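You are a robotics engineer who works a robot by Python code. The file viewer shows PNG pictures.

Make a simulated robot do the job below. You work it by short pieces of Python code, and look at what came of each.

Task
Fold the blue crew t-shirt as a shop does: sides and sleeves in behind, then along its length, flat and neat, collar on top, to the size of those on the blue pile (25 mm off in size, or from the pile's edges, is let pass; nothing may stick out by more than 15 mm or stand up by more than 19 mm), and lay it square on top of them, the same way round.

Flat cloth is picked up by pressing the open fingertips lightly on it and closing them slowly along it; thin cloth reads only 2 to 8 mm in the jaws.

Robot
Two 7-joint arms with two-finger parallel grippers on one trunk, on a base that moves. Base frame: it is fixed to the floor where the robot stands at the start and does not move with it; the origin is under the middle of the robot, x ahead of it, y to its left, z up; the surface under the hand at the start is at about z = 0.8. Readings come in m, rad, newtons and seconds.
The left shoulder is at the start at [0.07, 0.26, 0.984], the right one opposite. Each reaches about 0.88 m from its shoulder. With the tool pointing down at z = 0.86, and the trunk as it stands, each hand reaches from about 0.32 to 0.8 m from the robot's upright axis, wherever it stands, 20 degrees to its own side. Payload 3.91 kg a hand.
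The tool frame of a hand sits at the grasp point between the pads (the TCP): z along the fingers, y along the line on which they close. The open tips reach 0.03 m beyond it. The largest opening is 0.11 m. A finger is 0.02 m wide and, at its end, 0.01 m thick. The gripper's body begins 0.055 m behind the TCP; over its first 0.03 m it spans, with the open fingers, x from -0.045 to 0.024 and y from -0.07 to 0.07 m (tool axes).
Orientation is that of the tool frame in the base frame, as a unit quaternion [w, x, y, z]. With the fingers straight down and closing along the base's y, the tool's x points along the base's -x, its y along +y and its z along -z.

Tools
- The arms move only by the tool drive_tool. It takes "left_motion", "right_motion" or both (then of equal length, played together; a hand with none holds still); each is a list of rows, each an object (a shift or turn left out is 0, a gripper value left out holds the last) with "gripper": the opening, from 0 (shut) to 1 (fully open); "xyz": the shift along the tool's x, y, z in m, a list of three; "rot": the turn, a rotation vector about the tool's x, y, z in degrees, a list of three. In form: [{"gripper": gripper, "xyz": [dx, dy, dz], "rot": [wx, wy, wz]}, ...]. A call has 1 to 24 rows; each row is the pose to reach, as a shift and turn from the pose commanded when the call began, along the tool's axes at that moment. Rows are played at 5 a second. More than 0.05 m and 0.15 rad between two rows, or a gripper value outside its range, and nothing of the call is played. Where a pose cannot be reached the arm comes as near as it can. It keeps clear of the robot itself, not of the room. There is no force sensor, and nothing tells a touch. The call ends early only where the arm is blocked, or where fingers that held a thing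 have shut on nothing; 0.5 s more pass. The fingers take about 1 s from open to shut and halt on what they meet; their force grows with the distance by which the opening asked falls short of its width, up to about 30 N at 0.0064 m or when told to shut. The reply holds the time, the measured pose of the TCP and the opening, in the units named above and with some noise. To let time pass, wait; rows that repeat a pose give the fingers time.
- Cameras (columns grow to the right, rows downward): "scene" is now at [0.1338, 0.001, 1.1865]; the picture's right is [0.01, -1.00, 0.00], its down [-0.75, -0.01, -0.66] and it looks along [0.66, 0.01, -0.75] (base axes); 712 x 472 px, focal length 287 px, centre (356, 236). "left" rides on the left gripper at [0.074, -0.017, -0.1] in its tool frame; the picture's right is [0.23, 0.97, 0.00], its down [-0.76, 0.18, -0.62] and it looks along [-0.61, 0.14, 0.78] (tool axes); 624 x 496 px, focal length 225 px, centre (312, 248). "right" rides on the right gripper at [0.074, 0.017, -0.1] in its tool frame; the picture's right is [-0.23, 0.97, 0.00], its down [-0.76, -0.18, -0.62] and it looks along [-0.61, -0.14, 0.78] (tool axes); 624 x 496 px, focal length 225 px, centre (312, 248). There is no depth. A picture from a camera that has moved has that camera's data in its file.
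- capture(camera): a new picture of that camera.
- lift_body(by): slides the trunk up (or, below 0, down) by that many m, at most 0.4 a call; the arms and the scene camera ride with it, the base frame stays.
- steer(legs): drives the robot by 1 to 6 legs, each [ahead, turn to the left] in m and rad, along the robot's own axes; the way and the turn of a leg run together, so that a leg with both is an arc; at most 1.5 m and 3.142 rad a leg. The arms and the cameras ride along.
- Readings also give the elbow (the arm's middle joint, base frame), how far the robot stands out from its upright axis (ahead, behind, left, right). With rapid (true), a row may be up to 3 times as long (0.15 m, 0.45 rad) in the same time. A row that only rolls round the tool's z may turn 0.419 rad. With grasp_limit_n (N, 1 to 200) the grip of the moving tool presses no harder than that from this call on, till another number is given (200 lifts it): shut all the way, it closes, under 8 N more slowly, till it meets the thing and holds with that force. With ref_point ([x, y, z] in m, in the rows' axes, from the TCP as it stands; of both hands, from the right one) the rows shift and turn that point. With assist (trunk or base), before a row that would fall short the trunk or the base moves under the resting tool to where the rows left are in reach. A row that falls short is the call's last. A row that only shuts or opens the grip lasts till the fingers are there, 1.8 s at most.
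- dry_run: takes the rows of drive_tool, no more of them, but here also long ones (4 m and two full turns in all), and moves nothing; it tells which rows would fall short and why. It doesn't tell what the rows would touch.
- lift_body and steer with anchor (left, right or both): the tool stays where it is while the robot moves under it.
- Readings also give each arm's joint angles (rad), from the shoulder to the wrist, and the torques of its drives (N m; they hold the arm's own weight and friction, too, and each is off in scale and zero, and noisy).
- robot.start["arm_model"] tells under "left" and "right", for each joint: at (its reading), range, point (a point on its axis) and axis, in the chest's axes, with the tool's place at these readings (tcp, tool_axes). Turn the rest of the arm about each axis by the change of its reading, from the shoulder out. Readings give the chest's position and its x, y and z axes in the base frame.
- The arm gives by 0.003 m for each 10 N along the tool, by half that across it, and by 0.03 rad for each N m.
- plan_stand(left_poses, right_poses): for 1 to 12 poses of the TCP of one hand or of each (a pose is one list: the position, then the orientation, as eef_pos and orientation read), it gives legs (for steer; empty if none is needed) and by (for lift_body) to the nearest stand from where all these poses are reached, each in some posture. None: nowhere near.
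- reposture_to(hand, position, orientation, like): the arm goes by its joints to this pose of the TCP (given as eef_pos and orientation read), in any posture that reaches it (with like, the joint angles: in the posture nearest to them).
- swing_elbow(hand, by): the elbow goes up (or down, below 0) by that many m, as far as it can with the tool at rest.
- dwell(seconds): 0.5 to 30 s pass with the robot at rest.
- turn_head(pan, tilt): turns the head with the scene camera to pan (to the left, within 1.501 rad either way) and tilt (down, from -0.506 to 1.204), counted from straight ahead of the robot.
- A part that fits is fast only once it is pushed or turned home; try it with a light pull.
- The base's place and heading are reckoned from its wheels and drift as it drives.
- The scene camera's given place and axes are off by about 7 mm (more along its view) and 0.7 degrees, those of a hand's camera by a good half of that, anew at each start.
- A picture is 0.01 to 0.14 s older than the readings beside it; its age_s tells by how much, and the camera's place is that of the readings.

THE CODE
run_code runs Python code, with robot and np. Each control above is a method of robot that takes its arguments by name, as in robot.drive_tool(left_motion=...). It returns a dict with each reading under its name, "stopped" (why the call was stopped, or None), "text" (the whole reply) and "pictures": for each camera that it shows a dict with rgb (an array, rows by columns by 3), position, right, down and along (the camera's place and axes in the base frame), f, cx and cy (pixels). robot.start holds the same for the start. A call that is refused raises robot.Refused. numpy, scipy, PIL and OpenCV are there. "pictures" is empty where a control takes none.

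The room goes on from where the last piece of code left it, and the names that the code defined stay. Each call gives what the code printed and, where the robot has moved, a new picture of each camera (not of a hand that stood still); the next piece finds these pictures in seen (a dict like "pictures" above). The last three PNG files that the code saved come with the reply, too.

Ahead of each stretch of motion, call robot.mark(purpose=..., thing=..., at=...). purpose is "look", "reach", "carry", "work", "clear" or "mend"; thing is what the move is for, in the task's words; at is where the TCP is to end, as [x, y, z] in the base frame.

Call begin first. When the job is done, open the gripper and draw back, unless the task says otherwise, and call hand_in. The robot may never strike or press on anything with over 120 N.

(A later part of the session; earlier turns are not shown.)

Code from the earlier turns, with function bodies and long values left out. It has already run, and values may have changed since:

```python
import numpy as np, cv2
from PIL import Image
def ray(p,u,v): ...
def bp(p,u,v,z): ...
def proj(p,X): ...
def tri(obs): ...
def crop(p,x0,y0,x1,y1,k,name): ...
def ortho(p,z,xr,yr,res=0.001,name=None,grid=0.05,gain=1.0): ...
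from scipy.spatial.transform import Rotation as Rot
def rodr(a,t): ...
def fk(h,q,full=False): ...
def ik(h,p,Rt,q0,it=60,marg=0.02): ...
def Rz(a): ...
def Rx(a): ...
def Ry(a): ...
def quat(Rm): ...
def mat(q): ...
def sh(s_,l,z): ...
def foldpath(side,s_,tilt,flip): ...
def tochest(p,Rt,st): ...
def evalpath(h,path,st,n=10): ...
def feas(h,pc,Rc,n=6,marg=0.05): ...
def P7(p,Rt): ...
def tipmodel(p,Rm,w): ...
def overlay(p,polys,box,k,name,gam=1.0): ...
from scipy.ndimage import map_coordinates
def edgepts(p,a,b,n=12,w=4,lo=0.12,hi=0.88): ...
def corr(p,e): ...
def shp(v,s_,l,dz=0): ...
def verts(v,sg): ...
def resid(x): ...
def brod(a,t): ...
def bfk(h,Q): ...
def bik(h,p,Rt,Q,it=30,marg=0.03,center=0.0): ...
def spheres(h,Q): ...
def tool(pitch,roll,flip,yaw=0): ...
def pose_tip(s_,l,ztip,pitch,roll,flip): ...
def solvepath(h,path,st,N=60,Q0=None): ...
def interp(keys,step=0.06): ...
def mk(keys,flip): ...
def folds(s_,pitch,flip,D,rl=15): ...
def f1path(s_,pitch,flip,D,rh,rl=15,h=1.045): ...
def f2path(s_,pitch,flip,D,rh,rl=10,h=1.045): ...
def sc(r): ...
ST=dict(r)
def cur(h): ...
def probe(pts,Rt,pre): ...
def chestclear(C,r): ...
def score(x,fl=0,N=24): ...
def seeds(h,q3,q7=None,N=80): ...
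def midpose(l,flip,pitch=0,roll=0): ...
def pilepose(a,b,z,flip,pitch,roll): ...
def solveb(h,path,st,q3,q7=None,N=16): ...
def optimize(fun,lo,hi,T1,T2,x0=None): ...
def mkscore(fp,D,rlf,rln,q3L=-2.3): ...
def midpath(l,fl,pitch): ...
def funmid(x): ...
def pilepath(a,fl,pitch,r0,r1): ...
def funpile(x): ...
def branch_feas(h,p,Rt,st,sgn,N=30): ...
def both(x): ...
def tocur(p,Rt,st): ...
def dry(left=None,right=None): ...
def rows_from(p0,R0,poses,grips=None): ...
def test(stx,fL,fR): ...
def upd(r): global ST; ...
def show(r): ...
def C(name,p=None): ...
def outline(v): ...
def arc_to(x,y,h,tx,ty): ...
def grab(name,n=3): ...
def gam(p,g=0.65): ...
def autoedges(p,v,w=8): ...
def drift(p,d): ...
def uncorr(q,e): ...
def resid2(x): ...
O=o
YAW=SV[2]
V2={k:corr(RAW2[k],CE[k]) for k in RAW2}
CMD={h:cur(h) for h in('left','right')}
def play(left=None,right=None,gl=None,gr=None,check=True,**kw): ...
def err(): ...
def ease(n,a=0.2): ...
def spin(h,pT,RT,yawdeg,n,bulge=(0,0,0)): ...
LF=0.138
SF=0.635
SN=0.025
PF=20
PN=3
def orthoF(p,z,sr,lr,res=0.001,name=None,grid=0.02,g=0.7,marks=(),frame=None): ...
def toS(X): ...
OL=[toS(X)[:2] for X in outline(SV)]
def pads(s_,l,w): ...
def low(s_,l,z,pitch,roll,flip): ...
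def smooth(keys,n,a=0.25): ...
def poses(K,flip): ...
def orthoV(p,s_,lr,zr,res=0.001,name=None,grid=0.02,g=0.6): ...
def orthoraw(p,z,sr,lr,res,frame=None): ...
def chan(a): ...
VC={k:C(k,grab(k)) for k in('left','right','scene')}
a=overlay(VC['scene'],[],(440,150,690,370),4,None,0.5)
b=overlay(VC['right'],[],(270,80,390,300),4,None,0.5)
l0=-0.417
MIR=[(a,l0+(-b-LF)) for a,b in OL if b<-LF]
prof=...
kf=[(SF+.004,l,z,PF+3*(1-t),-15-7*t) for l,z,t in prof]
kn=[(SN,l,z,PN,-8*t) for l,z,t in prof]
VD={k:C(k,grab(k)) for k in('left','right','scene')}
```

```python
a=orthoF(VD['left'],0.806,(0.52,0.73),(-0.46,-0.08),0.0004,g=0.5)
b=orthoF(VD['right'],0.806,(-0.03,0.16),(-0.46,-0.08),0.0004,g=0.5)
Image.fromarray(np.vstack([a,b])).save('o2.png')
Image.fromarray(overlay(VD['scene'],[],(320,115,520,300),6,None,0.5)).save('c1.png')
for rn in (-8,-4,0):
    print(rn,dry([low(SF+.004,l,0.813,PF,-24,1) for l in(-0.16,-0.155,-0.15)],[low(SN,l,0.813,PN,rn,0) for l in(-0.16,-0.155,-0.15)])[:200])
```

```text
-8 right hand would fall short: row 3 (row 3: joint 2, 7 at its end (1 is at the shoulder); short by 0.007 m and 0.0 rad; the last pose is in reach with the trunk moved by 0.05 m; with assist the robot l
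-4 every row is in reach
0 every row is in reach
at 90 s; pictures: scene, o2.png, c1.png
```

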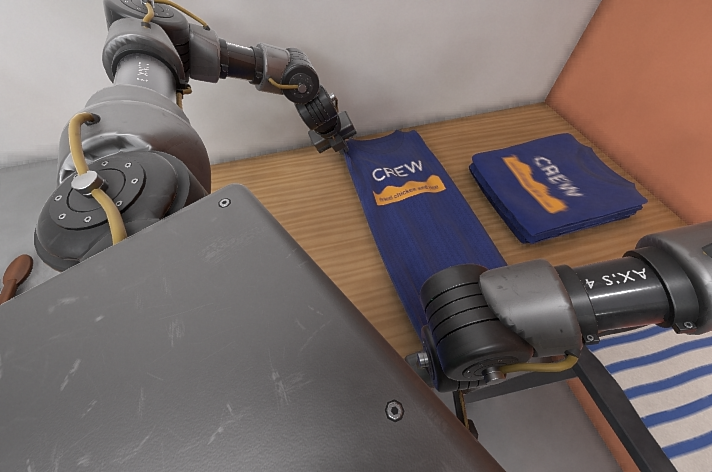

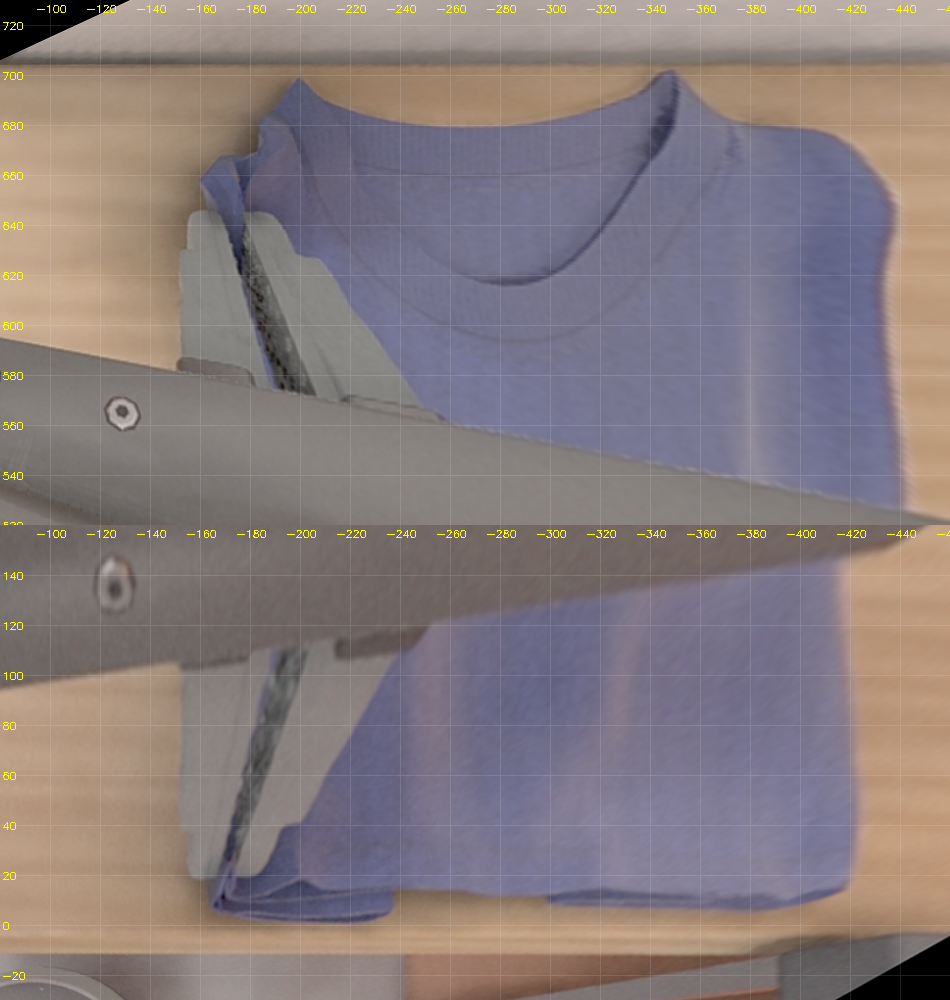

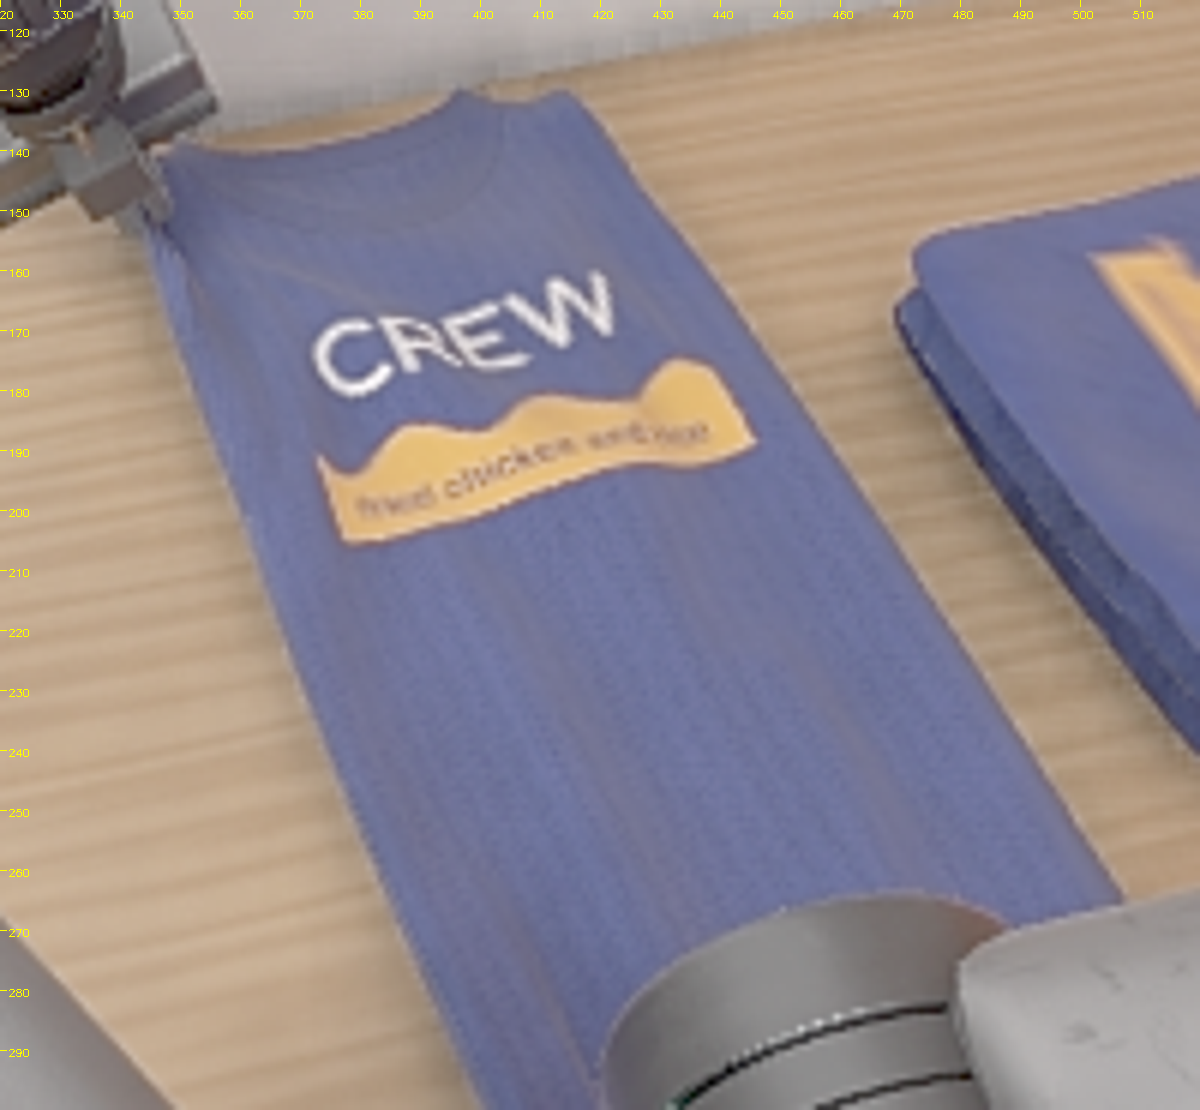

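```python
ls=[-0.164,-0.161,-0.158,-0.155,-0.153,-0.152]
kf=[(SF+.004,l,0.8135,PF,-22-k*0.5) for k,l in enumerate(ls)];kn=[(SN,l,0.8135,PN,-8+k*0.8) for k,l in enumerate(ls)]
r=play(poses(kf,1),poses(kn,0))
robot.mark(purpose="clear",thing="blue crew t-shirt",at=[float(v) for v in low(SF-0.03,-0.13,0.90,PF,-15,1)[0]])
rel=[(0.0,0.8145),(0.001,0.816),(0.002,0.818),(0.003,0.821),(0.005,0.825),(0.007,0.831),(0.009,0.842),(0.010,0.858),(0.010,0.875)]
kf=[(SF+.004-0.1*(z-0.8145),-0.152+1.6*d,z,PF,-24.5) for d,z in rel];kn=[(SN+0.1*(z-0.8145),-0.152+0.5*d,z,PN,-4+60*(z-0.8145)) for d,z in rel]
g=[0.14,0.24,0.34,0.44,0.5,0.5,0.5,0.5,0.5]
r=play(poses(kf,1),poses(kn,0),g,g);err()
VE={k:C(k,grab(k)) for k in('left','right','scene')}
orthoF(VE['scene'],0.812,(-0.05,0.72),(-0.5,-0.05),0.0007,name='o.png',g=0.55);
a=orthoF(VE['left'],0.81,(0.5,0.73),(-0.46,-0.08),0.0004,g=0.5)
b=orthoF(VE['right'],0.81,(-0.03,0.2),(-0.46,-0.08),0.0004,g=0.5)
Image.fromarray(np.vstack([a,b])).save('o2.png')
```

```text
left err mm [-0.6  0.6  1.4] deg [ 0.1 -0.   0. ] w 0.0551 q [1.782, 1.47, -1.986, 1.866, -0.922, -0.368, -0.058] tau [11.21, -4.16, 7.54, -1.72, 0.69, -0.37, -0.05]
right err mm [-0.3 -0.9  0.9] deg [-0.1 -0.1 -0.1] w 0.0548 q [1.761, -0.304, -1.768, 2.257, -1.26, -0.073, 2.972] tau [11.47, 2.57, 9.26, 0.21, 0.06, -0.09, 0.04]
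at 95 s; pictures: scene, right, left, o.png, o2.png
```

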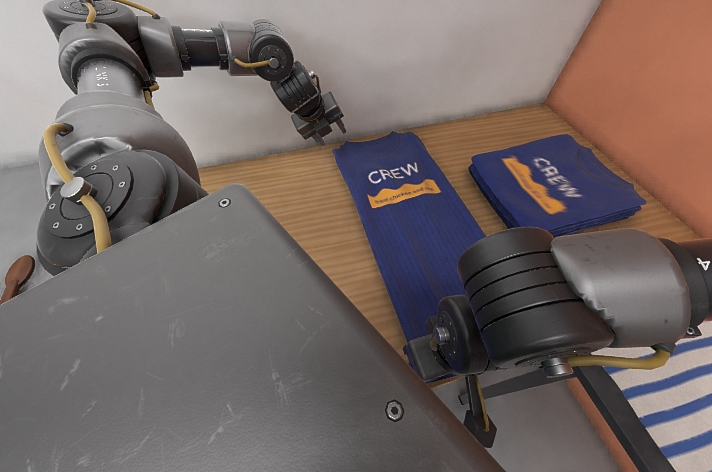

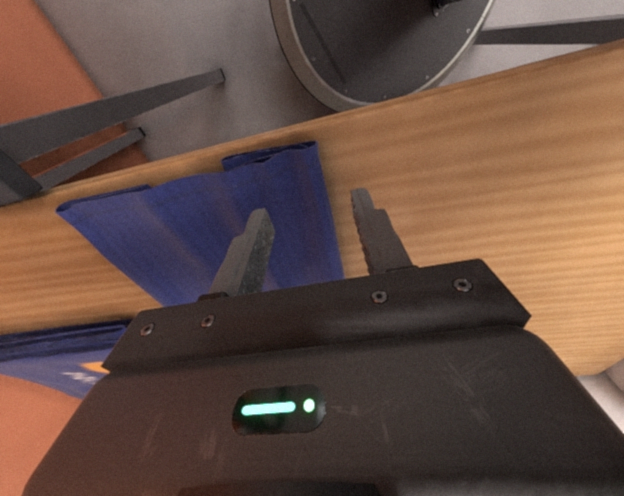

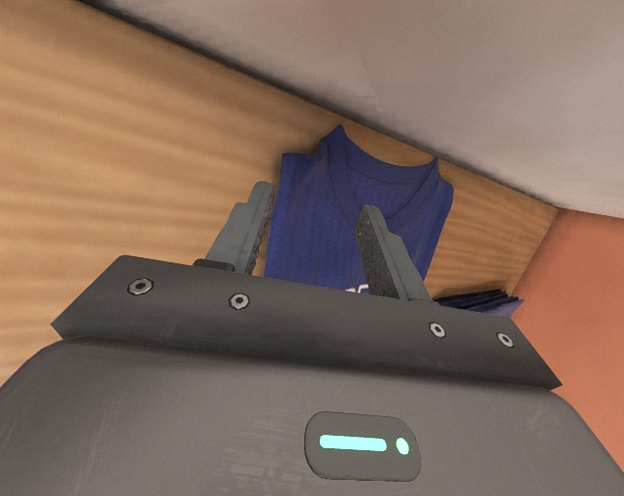

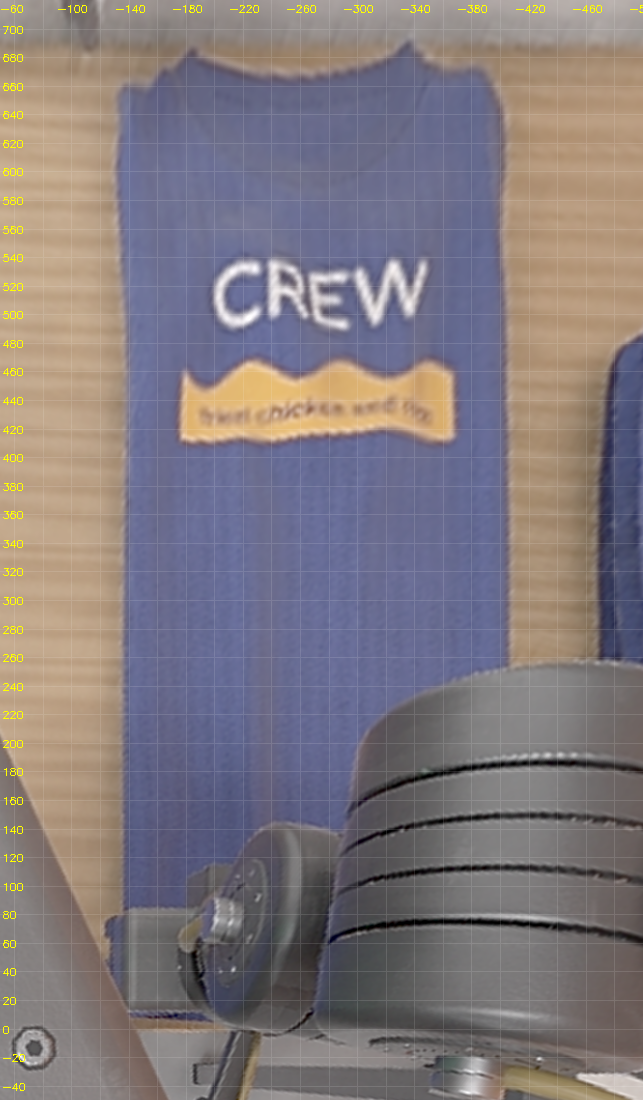

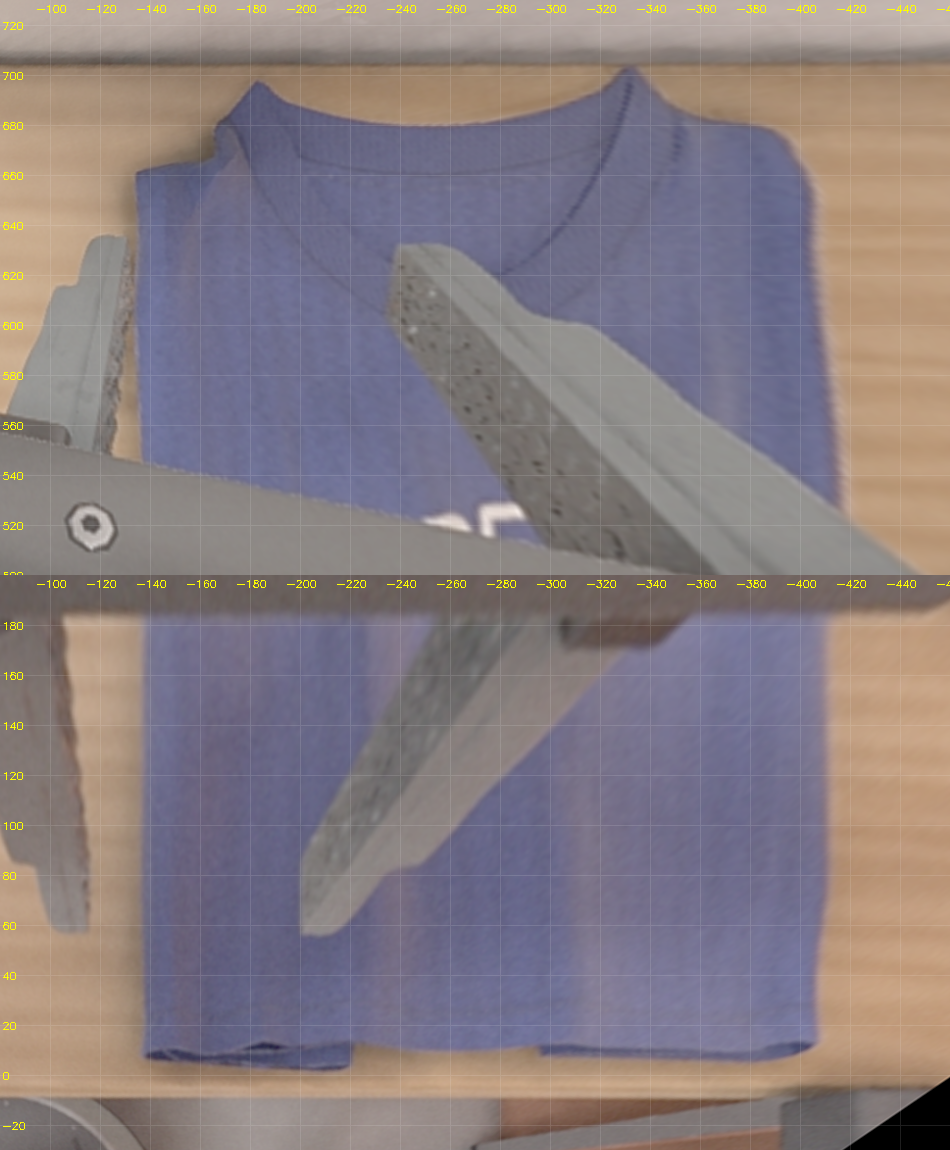

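```python
a=orthoF(V2['left'],0.853,(0.16,0.52),(-0.86,-0.42),0.0006,g=0.55)
b=orthoF(V2['scene'],0.853,(0.16,0.52),(-0.86,-0.42),0.0006,g=0.55)
Image.fromarray(np.vstack([a,b])).save('o.png')
for n,(c,u,v,z) in dict(legfoot=(V2['scene'],461,400,0),legfoot2=(V2['scene'],462,404,0),legfoot3=(V2['scene'],459,395,0),wallnear=(V2['scene'],711,246,0.8),wallfar=(V2['scene'],545,103,0.8)).items():
    X=bp(c,u,v,z);print(n,np.round(X,3),np.round(toS(X),3))
print([np.round(bp(VE['right'],u,v,0),3) for u,v in((223,70),(224,82))])
print(O,YAW,ST['chest position'],ST['robot x, y, heading'])
```

```text
legfoot [ 0.355 -0.489  0.   ] [-0.046 -0.452  0.   ]
legfoot2 [ 0.34  -0.487  0.   ] [-0.06  -0.449  0.   ]
legfoot3 [ 0.373 -0.488  0.   ] [-0.027 -0.453  0.   ]
wallnear [ 0.516 -0.933  0.8  ] [ 0.085 -0.906  0.8  ]
wallfar [ 1.13  -0.894  0.8  ] [ 0.7  -0.91  0.8 ]
[array([ 0.341, -0.479,  0.   ]), array([ 0.373, -0.489,  0.   ])]
[ 0.3689 -0.0347  0.    ] 3.9717385494256954 [0.2505, 0.0264, 1.1846] [0.2477, 0.0298, -1.069]
at 95 s; pictures: o.png
```

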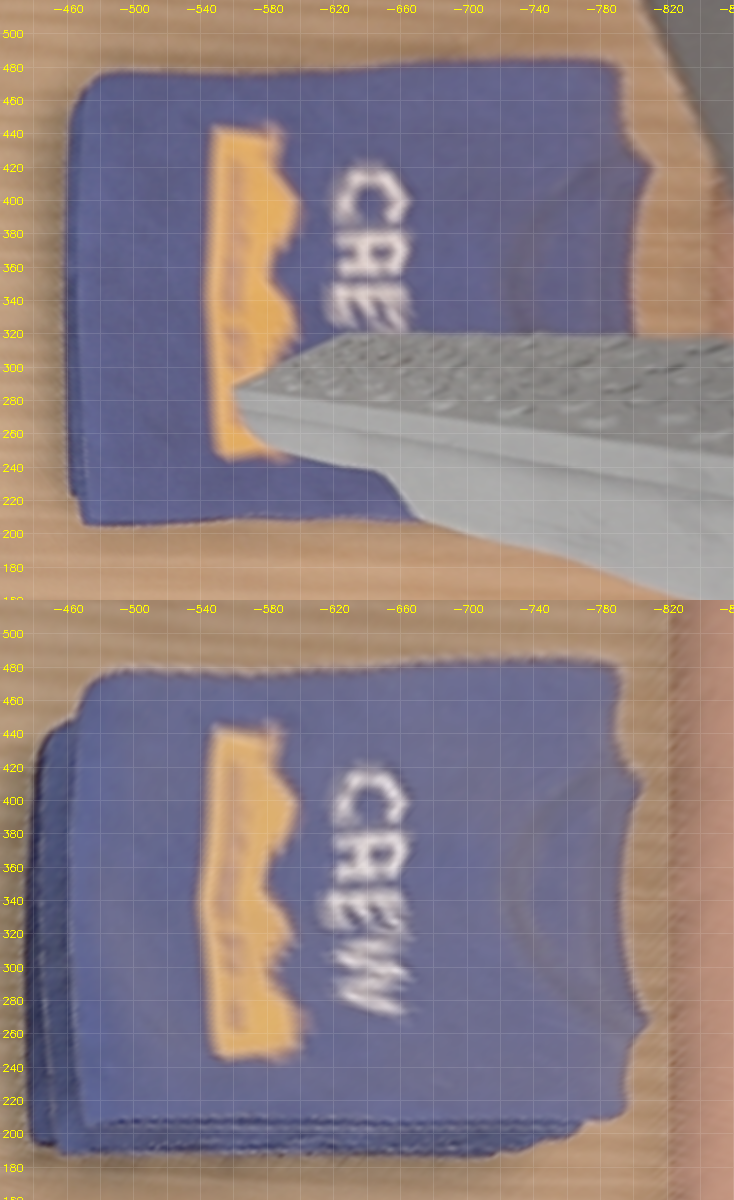

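```python
SM=0.343;LM=-0.270;HS=0.109;PS=0.344
LEG2=np.array([0.345,-0.482])
def gen(s_,l,z,yaw,pitch,roll,flip):
    Rt=tool(pitch,roll,flip,yaw);return sh(s_,l,z+0.01*abs(np.sin(np.radians(pitch))))-0.03*Rt[:,2],Rt
def pair(sc_,lc,z,yaw,pl,pr,rl,rr,hs=HS):
    d=Rz(yaw)@np.array([hs,0,0])
    return gen(sc_+d[0],lc+d[1],z,yaw,pl,rl,1),gen(sc_-d[0],lc-d[1],z,yaw,pr,rr,0)
def edge_clear(bx,by,hd):
    c=np.array([bx,by,0])+Rz(hd)@np.array([-0.055,0.11,0]);return -0.008-toS(c)[0]
def funall(x):
    bx,by,h1,h2,lf1,lf2,pl,pr,pr2,r0l,r0r,r1l,r1r=x
    if np.linalg.norm(LEG2-[bx,by])<0.32 or edge_clear(bx,by,h2)<0.02:return -2,[0]*4
    A=[pair(SM,LM,z,90,pl,pr,-20*k,-20*k) for k,z in zip(np.linspace(0,1,6),np.linspace(0.805,1.2,6))]
    B=[pair(PS,-0.82+0.322*k,1.19-0.312*k,0,pl,pr2,r0l+(r1l-r0l)*k,r0r+(r1r-r0r)*k) for k in np.linspace(0,1,6)]
    out=[]
    for h,i,pth,stx,q7 in(('right',1,B,(bx,by,h2,lf2),2.0),('left',0,B,(bx,by,h2,lf2),0.3),('right',1,A,(bx,by,h1,lf1),0.8),('left',0,A,(bx,by,h1,lf1),1.5)):
        a=sc(solveb(h,[p[i] for p in pth],stx,-2.1,q7,6));out.append(a)
        if a<-0.5:return -1,[0]*4
    return min(out)-0.002*(abs(pl)+abs(pr)+abs(pr2-pr)),out
lo=np.array([0.22,-0.2,-40,-65,0.2,0.25,-10,0,5,-60,-60,-50,-50]);hi=np.array([0.29,-0.1,-10,-48,0.4,0.42,15,20,28,-35,-30,-25,-20])
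R_=optimize(funall,lo,hi,30,100,x0=[0.275,-0.155,-22,-57,0.33,0.35,0,12,20,-52,-45,-35,-28])
np.set_printoptions(precision=3)
print('sc bx by h1 h2 lf1 lf2 pl pr pr2 r0l r0r r1l r1r | Rlay Llay Rmid Lmid');print(np.array(R_[:10]))
```

```text
sc bx by h1 h2 lf1 lf2 pl pr pr2 r0l r0r r1l r1r | Rlay Llay Rmid Lmid
[[  0.463   0.271  -0.159 -13.573 -58.801   0.2     0.38   -0.475  12.515  28.    -59.232 -55.85  -27.852 -20.      0.52    0.52    0.55    0.53 ]
 [  0.459   0.275  -0.155 -12.317 -57.23    0.215   0.352  -0.134  13.314  25.252 -60.    -57.123 -25.    -20.      0.51    0.51    0.55    0.54 ]
 [  0.454   0.271  -0.151 -17.218 -58.214   0.2     0.366  -0.035   9.156  28.    -60.    -60.    -25.782 -20.17    0.55    0.51    0.55    0.51 ]
 [  0.454   0.269  -0.164 -10.    -56.383   0.238   0.409  -1.087   4.377  26.987 -60.    -57.42  -36.192 -20.      0.51    0.51    0.54    0.54 ]
 [  0.454   0.265  -0.165 -12.46  -54.733   0.209   0.348   2.453   8.009  25.674 -60.    -58.419 -26.8   -20.      0.51    0.51    0.55    0.54 ]
 [  0.453   0.272  -0.162 -13.444 -59.375   0.206   0.343   0.487   4.763  28.    -60.    -60.    -25.    -20.02    0.51    0.52    0.55    0.53 ]
 [  0.453   0.267  -0.155 -12.129 -58.265   0.281   0.377  -1.599   6.7    26.935 -59.417 -57.932 -30.776 -20.      0.52    0.51    0.54    0.53 ]
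 [  0.452   0.278  -0.142 -15.825 -56.707   0.208   0.371  -0.1    11.027  23.92  -58.702 -57.112 -25.    -20.      0.55    0.5     0.55    0.53 ]
 [  0.451   0.267  -0.165 -13.262 -55.778   0.247   0.352   2.303  13.545  27.15  -58.982 -54.658 -27.274 -20.      0.53    0.51    0.54    0.54 ]
 [  0.451   0.262  -0.162 -10.    -58.401   0.244   0.362   1.601   7.052  28.    -60.    -56.445 -30.079 -20.      0.51    0.51    0.55    0.54 ]]
at 95 s; pictures: none, as the robot has not moved
```

```python
def seq(bx,by,h1,h2,lf,pl,pr,r0l,r0r,r1l,r1r):
    s1=(bx,by,h1,lf);s2=(bx,by,h2,lf);out=[]
    for z,k in((1.0,0),(0.805,0),(1.0,0.3),(1.21,0.6)):
        out.append([tocur(*p,s1) for p in pair(SM,LM,z,90,pl,pr,r0l*k,r0r*k)])
    a=out[-1];b=[tocur(*p,s2) for p in pair(PS,-0.82,1.2,0,pl,pr,r0l,r0r)]
    for k in(0.33,0.66):
        out.append([(a[i][0]*(1-k)+b[i][0]*k,a[i][1]@Rot.from_rotvec(k*Rot.from_matrix(a[i][1].T@b[i][1]).as_rotvec()).as_matrix()) for i in(0,1)])
    for k in np.linspace(0,1,7):out.append([tocur(*p,s2) for p in pair(PS,-0.82+0.322*k,1.19-0.312*k,0,pl,pr,r0l+(r1l-r0l)*k,r0r+(r1r-r0r)*k)])
    out.append([tocur(*p,s2) for p in pair(PS,-0.46,0.92,0,pl,pr,r1l,r1r)])
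    return dry([o[0] for o in out],[o[1] for o in out])
for args in [(0.27,-0.155,-20,-57,0.34,0,15,-55,-55,-35,-30),(0.27,-0.155,-20,-57,0.34,0,10,-55,-55,-40,-40),(0.27,-0.155,-25,-55,0.34,0,18,-55,-55,-40,-40),(0.27,-0.155,-28,-55,0.3,0,18,-55,-55,-45,-45),(0.26,-0.15,-25,-55,0.34,5,18,-60,-60,-40,-35),(0.27,-0.165,-25,-53,0.34,0,15,-60,-55,-40,-40)]:
    print(args,seq(*args)[:400])
```

```text
(0.27, -0.155, -20, -57, 0.34, 0, 15, -55, -55, -35, -30) right hand would fall short: row 14 (row 14: joint 2, 5 at its end (1 is at the shoulder); short by 0.014 m and 0.0 rad; another posture of the arm reaches the last pose; with assist the robot looks for a place from which the rows are in reach)
(0.27, -0.155, -20, -57, 0.34, 0, 10, -55, -55, -40, -40) right hand would fall short: row 12, 13, 14 (row 12: joint 2, 5 at its end (1 is at the shoulder); short by 0.038 m and 0.017 rad; another posture of the arm reaches the last pose; with assist the robot looks for a place from which the rows are in reach)
(0.27, -0.155, -25, -55, 0.34, 0, 18, -55, -55, -40, -40) right hand would fall short: row 14 (row 14: joint 2, 5 at its end (1 is at the shoulder); short by 0.049 m and 0.0 rad; another posture of the arm reaches the last pose; with assist the robot looks for a place from which the rows are in reach)
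(0.27, -0.155, -28, -55, 0.3, 0, 18, -55, -55, -45, -45) right hand would fall short: row 12, 13, 14 (row 12: joint 2, 5 at its end (1 is at the shoulder); short by 0.009 m and 0.0 rad; another posture of the arm reaches the last pose; with assist the robot looks for a place from which the rows are in reach)
(0.26, -0.15, -25, -55, 0.34, 5, 18, -60, -60, -40, -35) right hand would fall short: row 14 (row 14: joint 2, 5 at its end (1 is at the shoulder); short by 0.018 m and 0.0 rad; another posture of the arm reaches the last pose; with assist the robot looks for a place from which the rows are in reach)
(0.27, -0.165, -25, -53, 0.34, 0, 15, -60, -55, -40, -40) left hand would fall short: row 4 (row 4: joint 3, 4 at its end (1 is at the shoulder); short by 0.072 m and 0.122 rad; another posture of the arm reaches the last pose; with assist the robot looks for a place from which the rows are in reach)
right hand would fall short: row 13, 14 (row 13: joint 2, 5 at its end (1 is at the shoulder); short by 0.047 m and 0.017 rad; another posture of the arm re
at 95 s; pictures: scene
```

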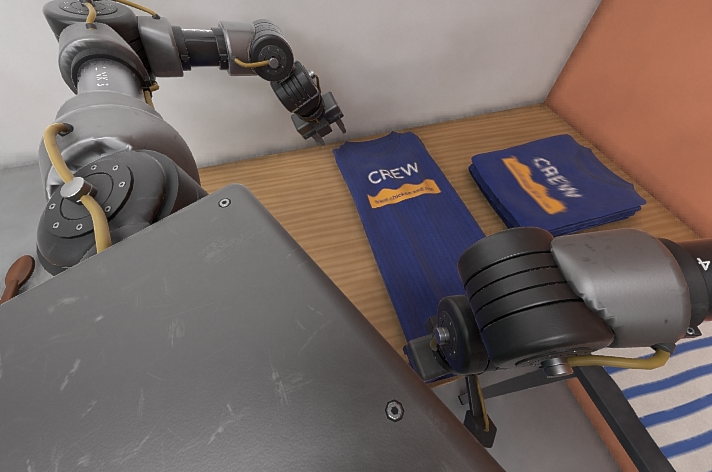

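```python
PR_=14
robot.mark(purpose="reach",thing="blue crew t-shirt, middle of its length",at=[float(v) for v in pair(SM,LM,0.806,90,0,PR_,0,0)[0][0]])
r=upd(robot.lift_body(by=0.14));CMD={h:cur(h) for h in CMD}
s1=(0.27,-0.155,-20,0.34)
tg=[tocur(*p,s1) for p in pair(SM,LM,0.99,90,0,PR_,0,0)]
def line(h,pT,RT,n,bulge=(0,0,0),a=0.25):
    p0,R0=CMD[h];rv=Rot.from_matrix(R0.T@RT).as_rotvec()
    return [(p0+(pT-p0)*k+np.array(bulge)*np.sin(np.pi*k),R0@Rot.from_rotvec(rv*k).as_matrix()) for k in ease(n,a)]
print(tg[0][0],tg[1][0])
g=list(np.linspace(0.5,0.6,16))
r=play(line('left',*tg[0],16),line('right',*tg[1],16),g,g);err()
print(ST['stands out'],ST['left_elbow'],ST['right_elbow'])
```

```text
[ 0.579 -0.285  1.017] [ 0.443 -0.464  1.019]
left err mm [-0.4  0.2  1.4] deg [-0.2  0.1 -0.1] w 0.0673 q [1.719, 0.34, -1.948, 2.079, -1.213, -0.035, 2.122] tau [20.19, 0.05, 5.9, -0.64, -0.03, -0.09, -0.25]
right err mm [ 0.5 -0.3 -0.2] deg [0.1 0.  0.2] w 0.0667 q [1.684, 0.246, -1.953, 1.588, -1.014, 0.251, 0.955] tau [17.48, -0.43, 10.68, -0.59, 0.27, 0.13, 0.07]
[0.59, 0.28, 0.43, 0.4] [0.774, -0.182, 1.367] [0.178, -0.518, 1.356]
at 102 s; pictures: scene, right, left
```

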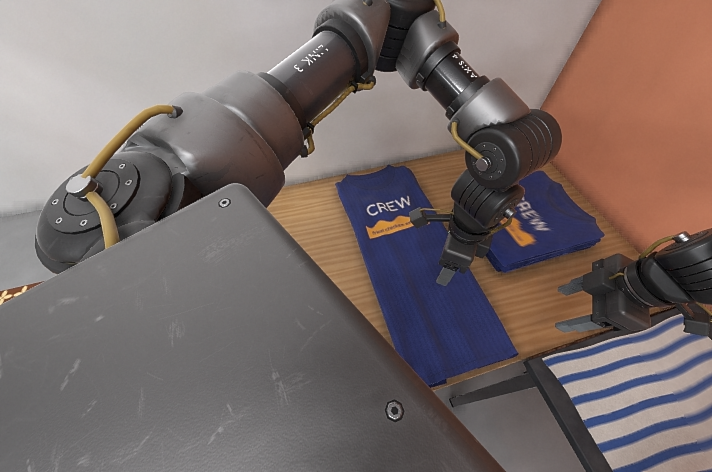

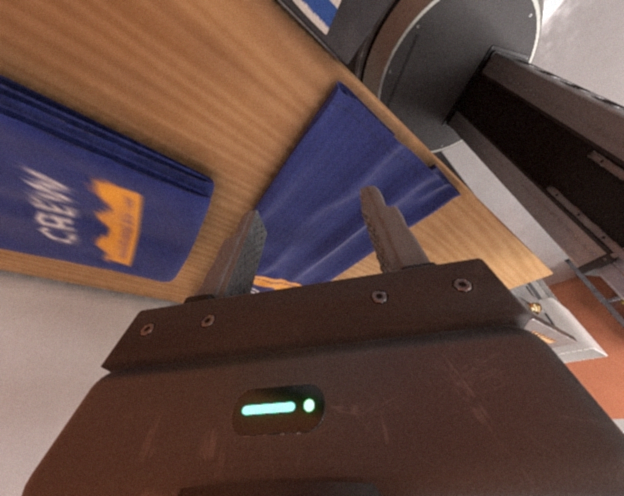

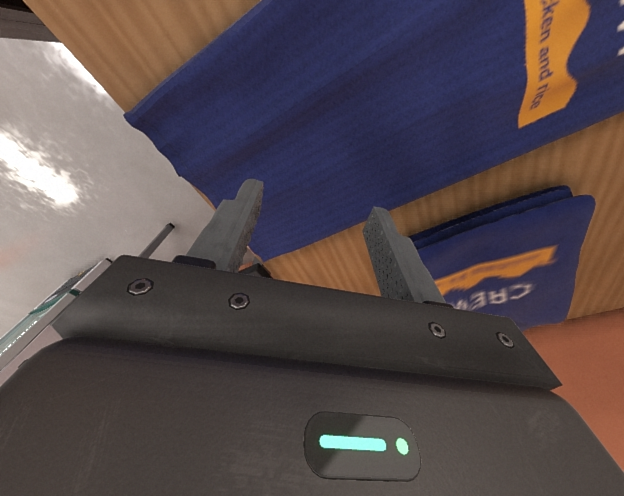

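```python
VF={k:C(k,grab(k)) for k in('left','right','scene')};FRF=(O.copy(),YAW)
x_,y_,h_=ST['robot x, y, heading'];b=0.15;h0=0.0
xa,ya=x_-b*np.cos(h0),y_-b*np.sin(h0);tx,ty=0.268,-0.155
hd_=np.arctan2(ty-ya,tx-xa);dist=np.hypot(tx-xa,ty-ya)
legs=[[0,float(h0-h_)],[-b,0],[0,float(hd_-h0)],[float(dist),0],[0,float(np.radians(-20)-hd_)]];print(legs)
r=upd(robot.steer(legs=legs));print(r['stopped'],r['robot x, y, heading'],r['chest position'])
r=upd(robot.turn_head(pan=0.15,tilt=0.92));CMD={h:cur(h) for h in CMD}
```

```text
[[0, 1.069], [-0.15, 0], [0, -0.8262090590555626], [0.2513028650851398, 0], [0, 0.47714320865669674]]
None [0.2747, -0.157, -0.298] [0.2737, -0.156, 1.3245]
at 112 s; pictures: scene, right, left
```

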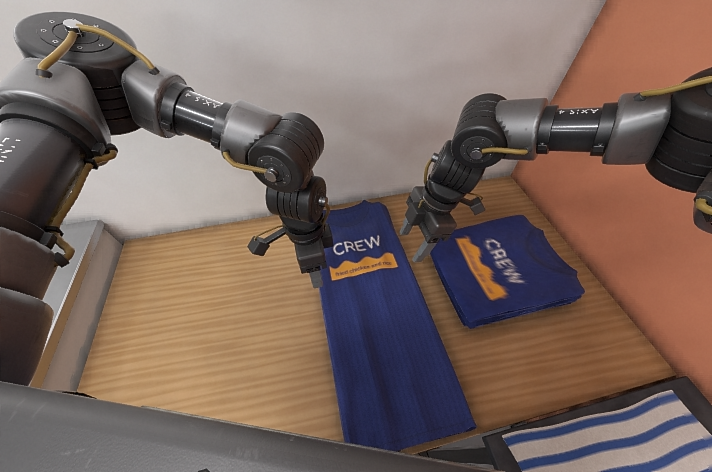

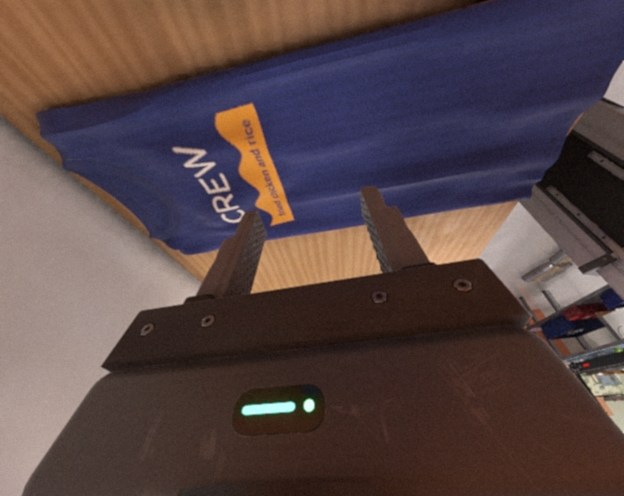

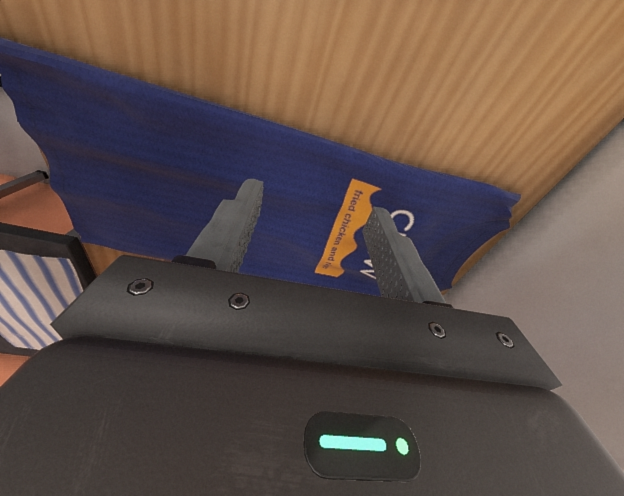

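```python
from scipy.optimize import minimize
def sample(p,P,blur=0.7):
    if '_f' not in p:
        im=p['rgb'].astype(np.float32);p['_f']=cv2.GaussianBlur((im[...,0]-im[...,2]*0.6),(0,0),blur)
    uv=proj(p,P);return map_coordinates(p['_f'],[uv[:,1]-.5,uv[:,0]-.5],order=1,mode='nearest')
def patch(sr,lr,z,res=0.002):
    A,B=np.meshgrid(np.arange(*sr,res),np.arange(*lr,res));return np.c_[A.ravel(),B.ravel(),np.full(A.size,z)]
def W(P,fr):return P@Rz(fr[1]).T+fr[0]
def reloc(p,refs,fr0):
    T_=[(P,sample(pr,W(P,frr))) for P,pr,frr in refs]
    def cost(d,show=False):
        fr=(fr0[0]+[d[0]*1e-3,d[1]*1e-3,0],fr0[1]+d[2]*0.1);c=[np.corrcoef(sample(p,W(P,fr)),t)[0,1] for P,t in T_]
        if show:print(np.round(c,3))
        return -np.sum(c)
    best=min((minimize(cost,[a,b,c],method='Powell') for a,b,c in((0,0,0),(0,0,15),(0,0,-15),(8,8,0),(-8,-8,0))),key=lambda r:r.fun);d=best.x;cost(d,True)
    return fr0[0]+[d[0]*1e-3,d[1]*1e-3,0],fr0[1]+d[2]*0.1
VG={k:C(k,grab(k)) for k in('left','right','scene')}
REF_PILE=[(patch((0.23,0.46),(-0.69,-0.52),0.853),V2['scene'],FRF),(patch((0.19,0.40),(-0.84,-0.76),0.851),V2['scene'],FRF)]
refs=REF_PILE+[(patch((0.39,0.56),(-0.43,-0.2),0.816),VE['scene'],FRF),(patch((0.0,0.2),(-0.44,-0.36),0.806),VF['scene'],FRF),(patch((0.0,0.3),(-0.17,-0.11),0.805),VF['left'],FRF)]
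O,YAW=reloc(VG['scene'],refs,FRF);print(O,YAW,FRF)
PILE=[(0.208,-0.473),(0.478,-0.473),(0.484,-0.793),(0.21,-0.795)]
orthoF(VG['scene'],0.81,(-0.05,0.73),(-0.95,-0.05),0.0009,name='o.png',g=0.55,marks=[[(-0.008,-0.05),(-0.008,-0.908),(0.707,-0.908),(0.707,-0.05)]]);
a=orthoF(VG['left'],0.81,(-0.03,0.72),(-0.45,-0.09),0.0007,g=0.55);b=orthoF(VG['right'],0.81,(-0.03,0.72),(-0.45,-0.09),0.0007,g=0.55)
Image.fromarray(np.hstack([a,b])).save('o2.png')
```

```text
[0.993 0.968 0.976 0.995 0.614]
[ 0.37  -0.035  0.   ] 3.8017965274370082 (array([ 0.369, -0.035,  0.   ]), np.float64(3.9717385494256954))
at 112 s; pictures: o.png, o2.png
```

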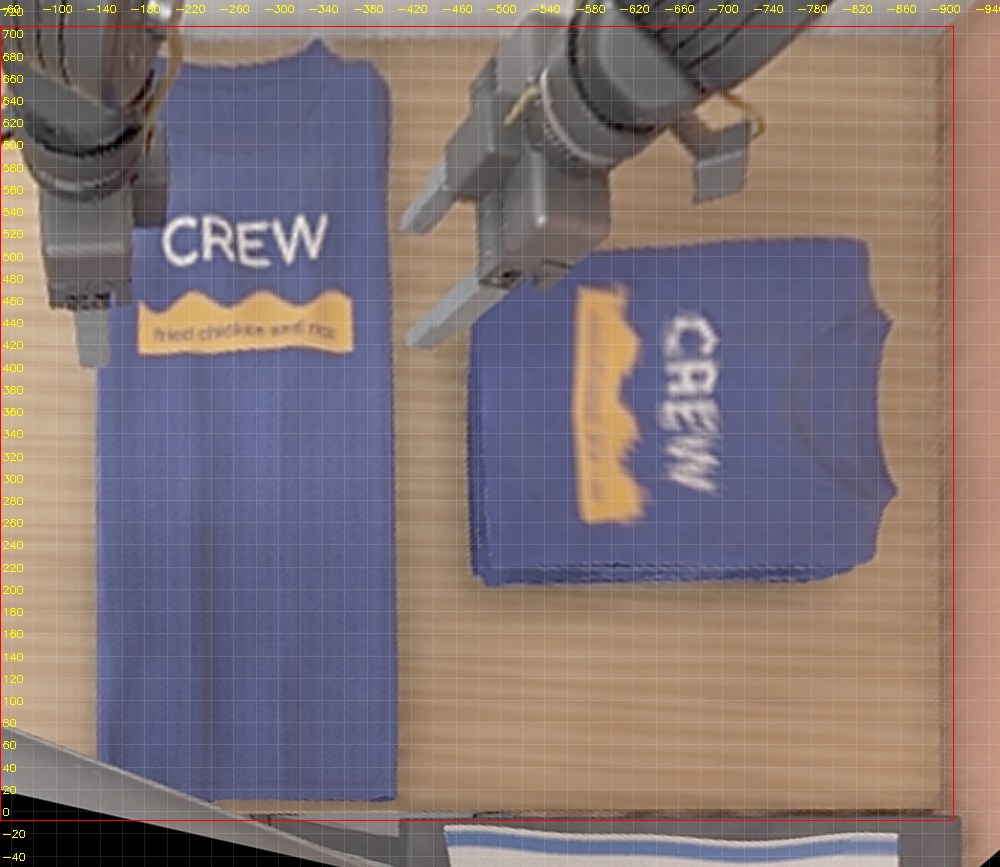

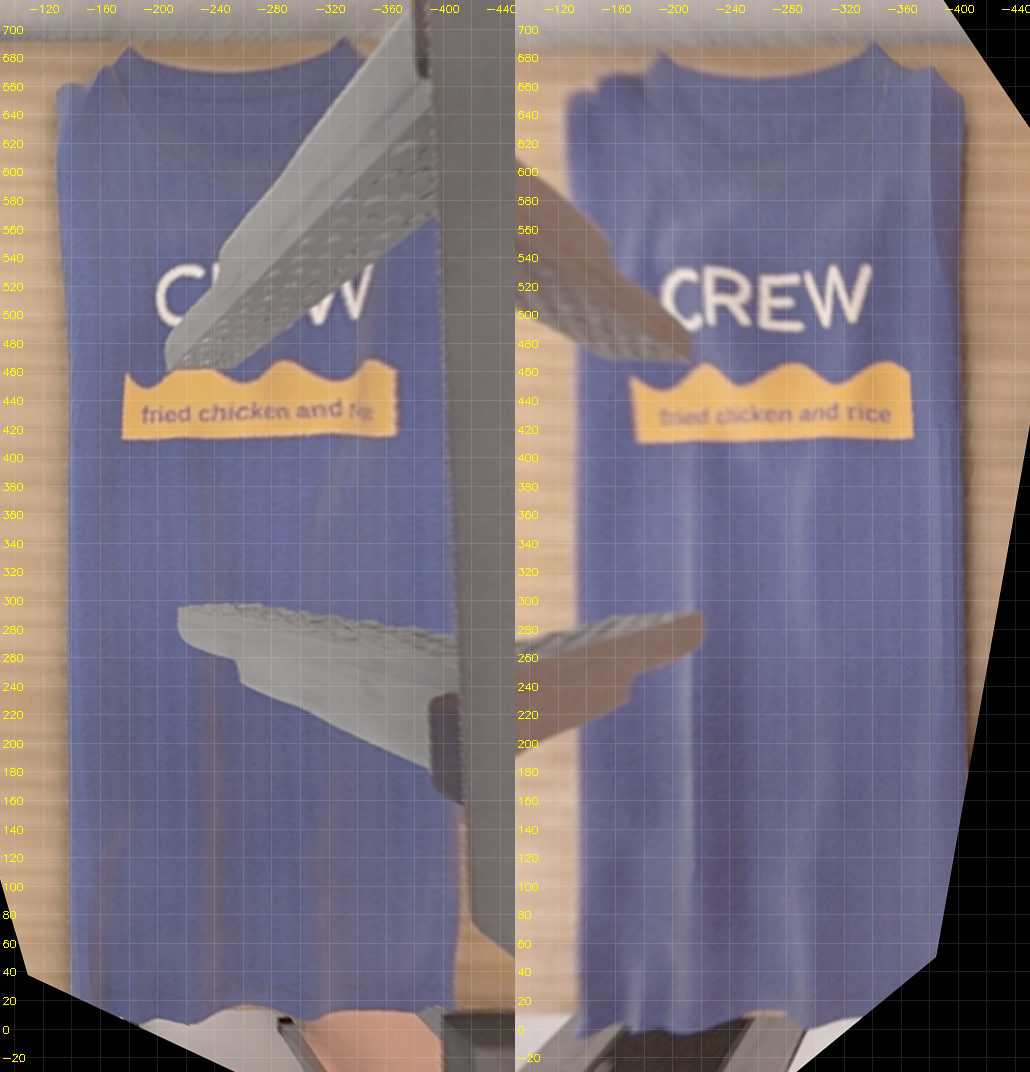

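```python
SM=0.342;LM=-0.269;HS=0.106
def pair(sc_,lc,z,yaw,pl,pr,rl,rr,hs=None):
    d=Rz(yaw)@np.array([HS if hs is None else hs,0,0])
    return gen(sc_+d[0],lc+d[1],z,yaw,pl,rl,1),gen(sc_-d[0],lc-d[1],z,yaw,pr,rr,0)
def playp(P,g=None,**kw):return play([p[0] for p in P],[p[1] for p in P],g,g,**kw)
a,b=pair(SM,LM,0.84,90,0,PR_,0,0)
def line2(h,T,n):
    p0,R0=CMD[h];rv=Rot.from_matrix(R0.T@T[1]).as_rotvec();out=[]
    for k in np.linspace(0,1,n+1)[1:]**1.2:
        kk=min(1,1.5*k);p=p0+(T[0]-p0)*np.array([kk,kk,k]);out.append((p,R0@Rot.from_rotvec(rv*kk).as_matrix()))
    return out
P=list(zip(line2('left',a,7),line2('right',b,7)))+[pair(SM,LM,z,90,0,PR_,0,0) for z in(0.826,0.816,0.809,0.805,0.8028,0.8025)]
r=playp(P,[0.6]*len(P));err()
```

```text
left err mm [-0.2 -0.5  2.2] deg [-0.1 -0.4  0.3] w 0.0641 q [1.346, 0.208, -2.107, 1.67, -1.009, -0.279, 1.819] tau [18.57, -1.44, 5.44, 0.22, 0.05, -0.02, -0.09]
right err mm [-0.1 -0.4  2. ] deg [0.1 0.  0. ] w 0.0653 q [1.346, 0.216, -2.079, 1.325, -0.812, 0.091, 0.771] tau [15.77, -0.28, 6.79, 0.8, 0.02, 0.12, 0.06]
at 115 s; pictures: scene, right, left
```

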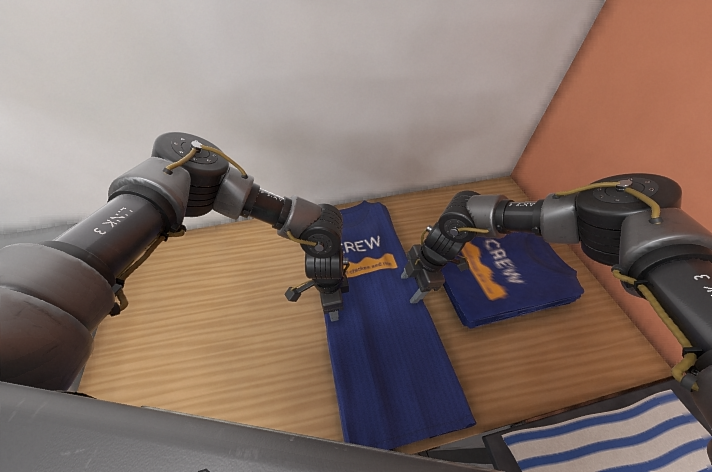

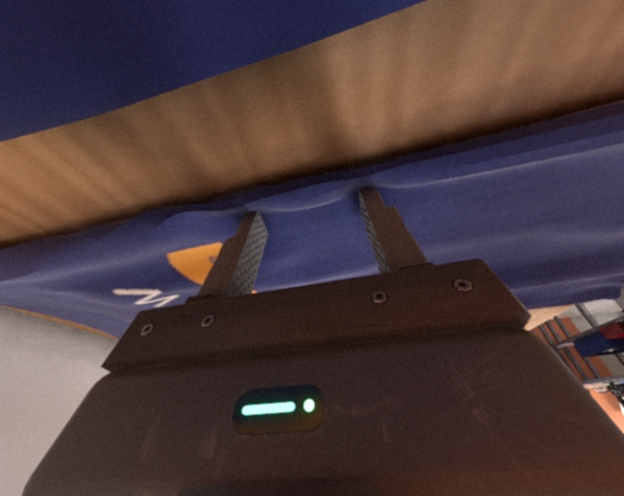

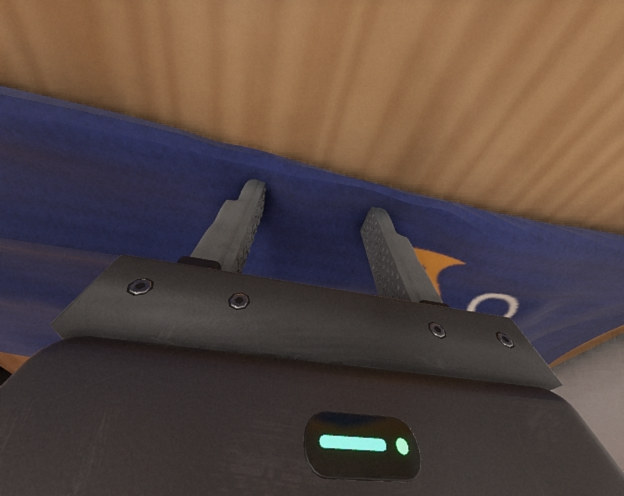

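```python
ws=[0.059,0.053,0.047,0.041,0.035,0.029,0.023,0.017,0.0,0.0]
r=playp([pair(SM,LM,0.8027,90,0,PR_,0,0)]*len(ws),[w/0.11 for w in ws]);err()
V={k:C(k,grab(k)) for k in('left','right','scene')}
a=overlay(V['right'],[],(200,140,420,270),5,None,0.5);b=overlay(V['left'],[],(200,120,420,250),5,None,0.5)
Image.fromarray(np.vstack([a,b])).save('c1.png')
orthoF(V['scene'],0.81,(-0.05,0.73),(-0.5,-0.05),0.0008,name='o.png',g=0.55);
```

```text
left err mm [-1.  -0.7  2.5] deg [ 0.2  0.1 -0.2] w 0.0078 q [1.347, 0.204, -2.103, 1.665, -1.014, -0.267, 1.81] tau [19.77, -1.04, 5.76, -1.09, 0.04, -0.13, -0.1]
right err mm [-0.4 -0.2  2. ] deg [ 0.1 -0.3 -0. ] w 0.0075 q [1.344, 0.22, -2.075, 1.33, -0.81, 0.086, 0.768] tau [16.31, 0.62, 6.65, -0.02, -0.06, -0.11, 0.08]
at 124 s; pictures: scene, right, left, c1.png, o.png
```

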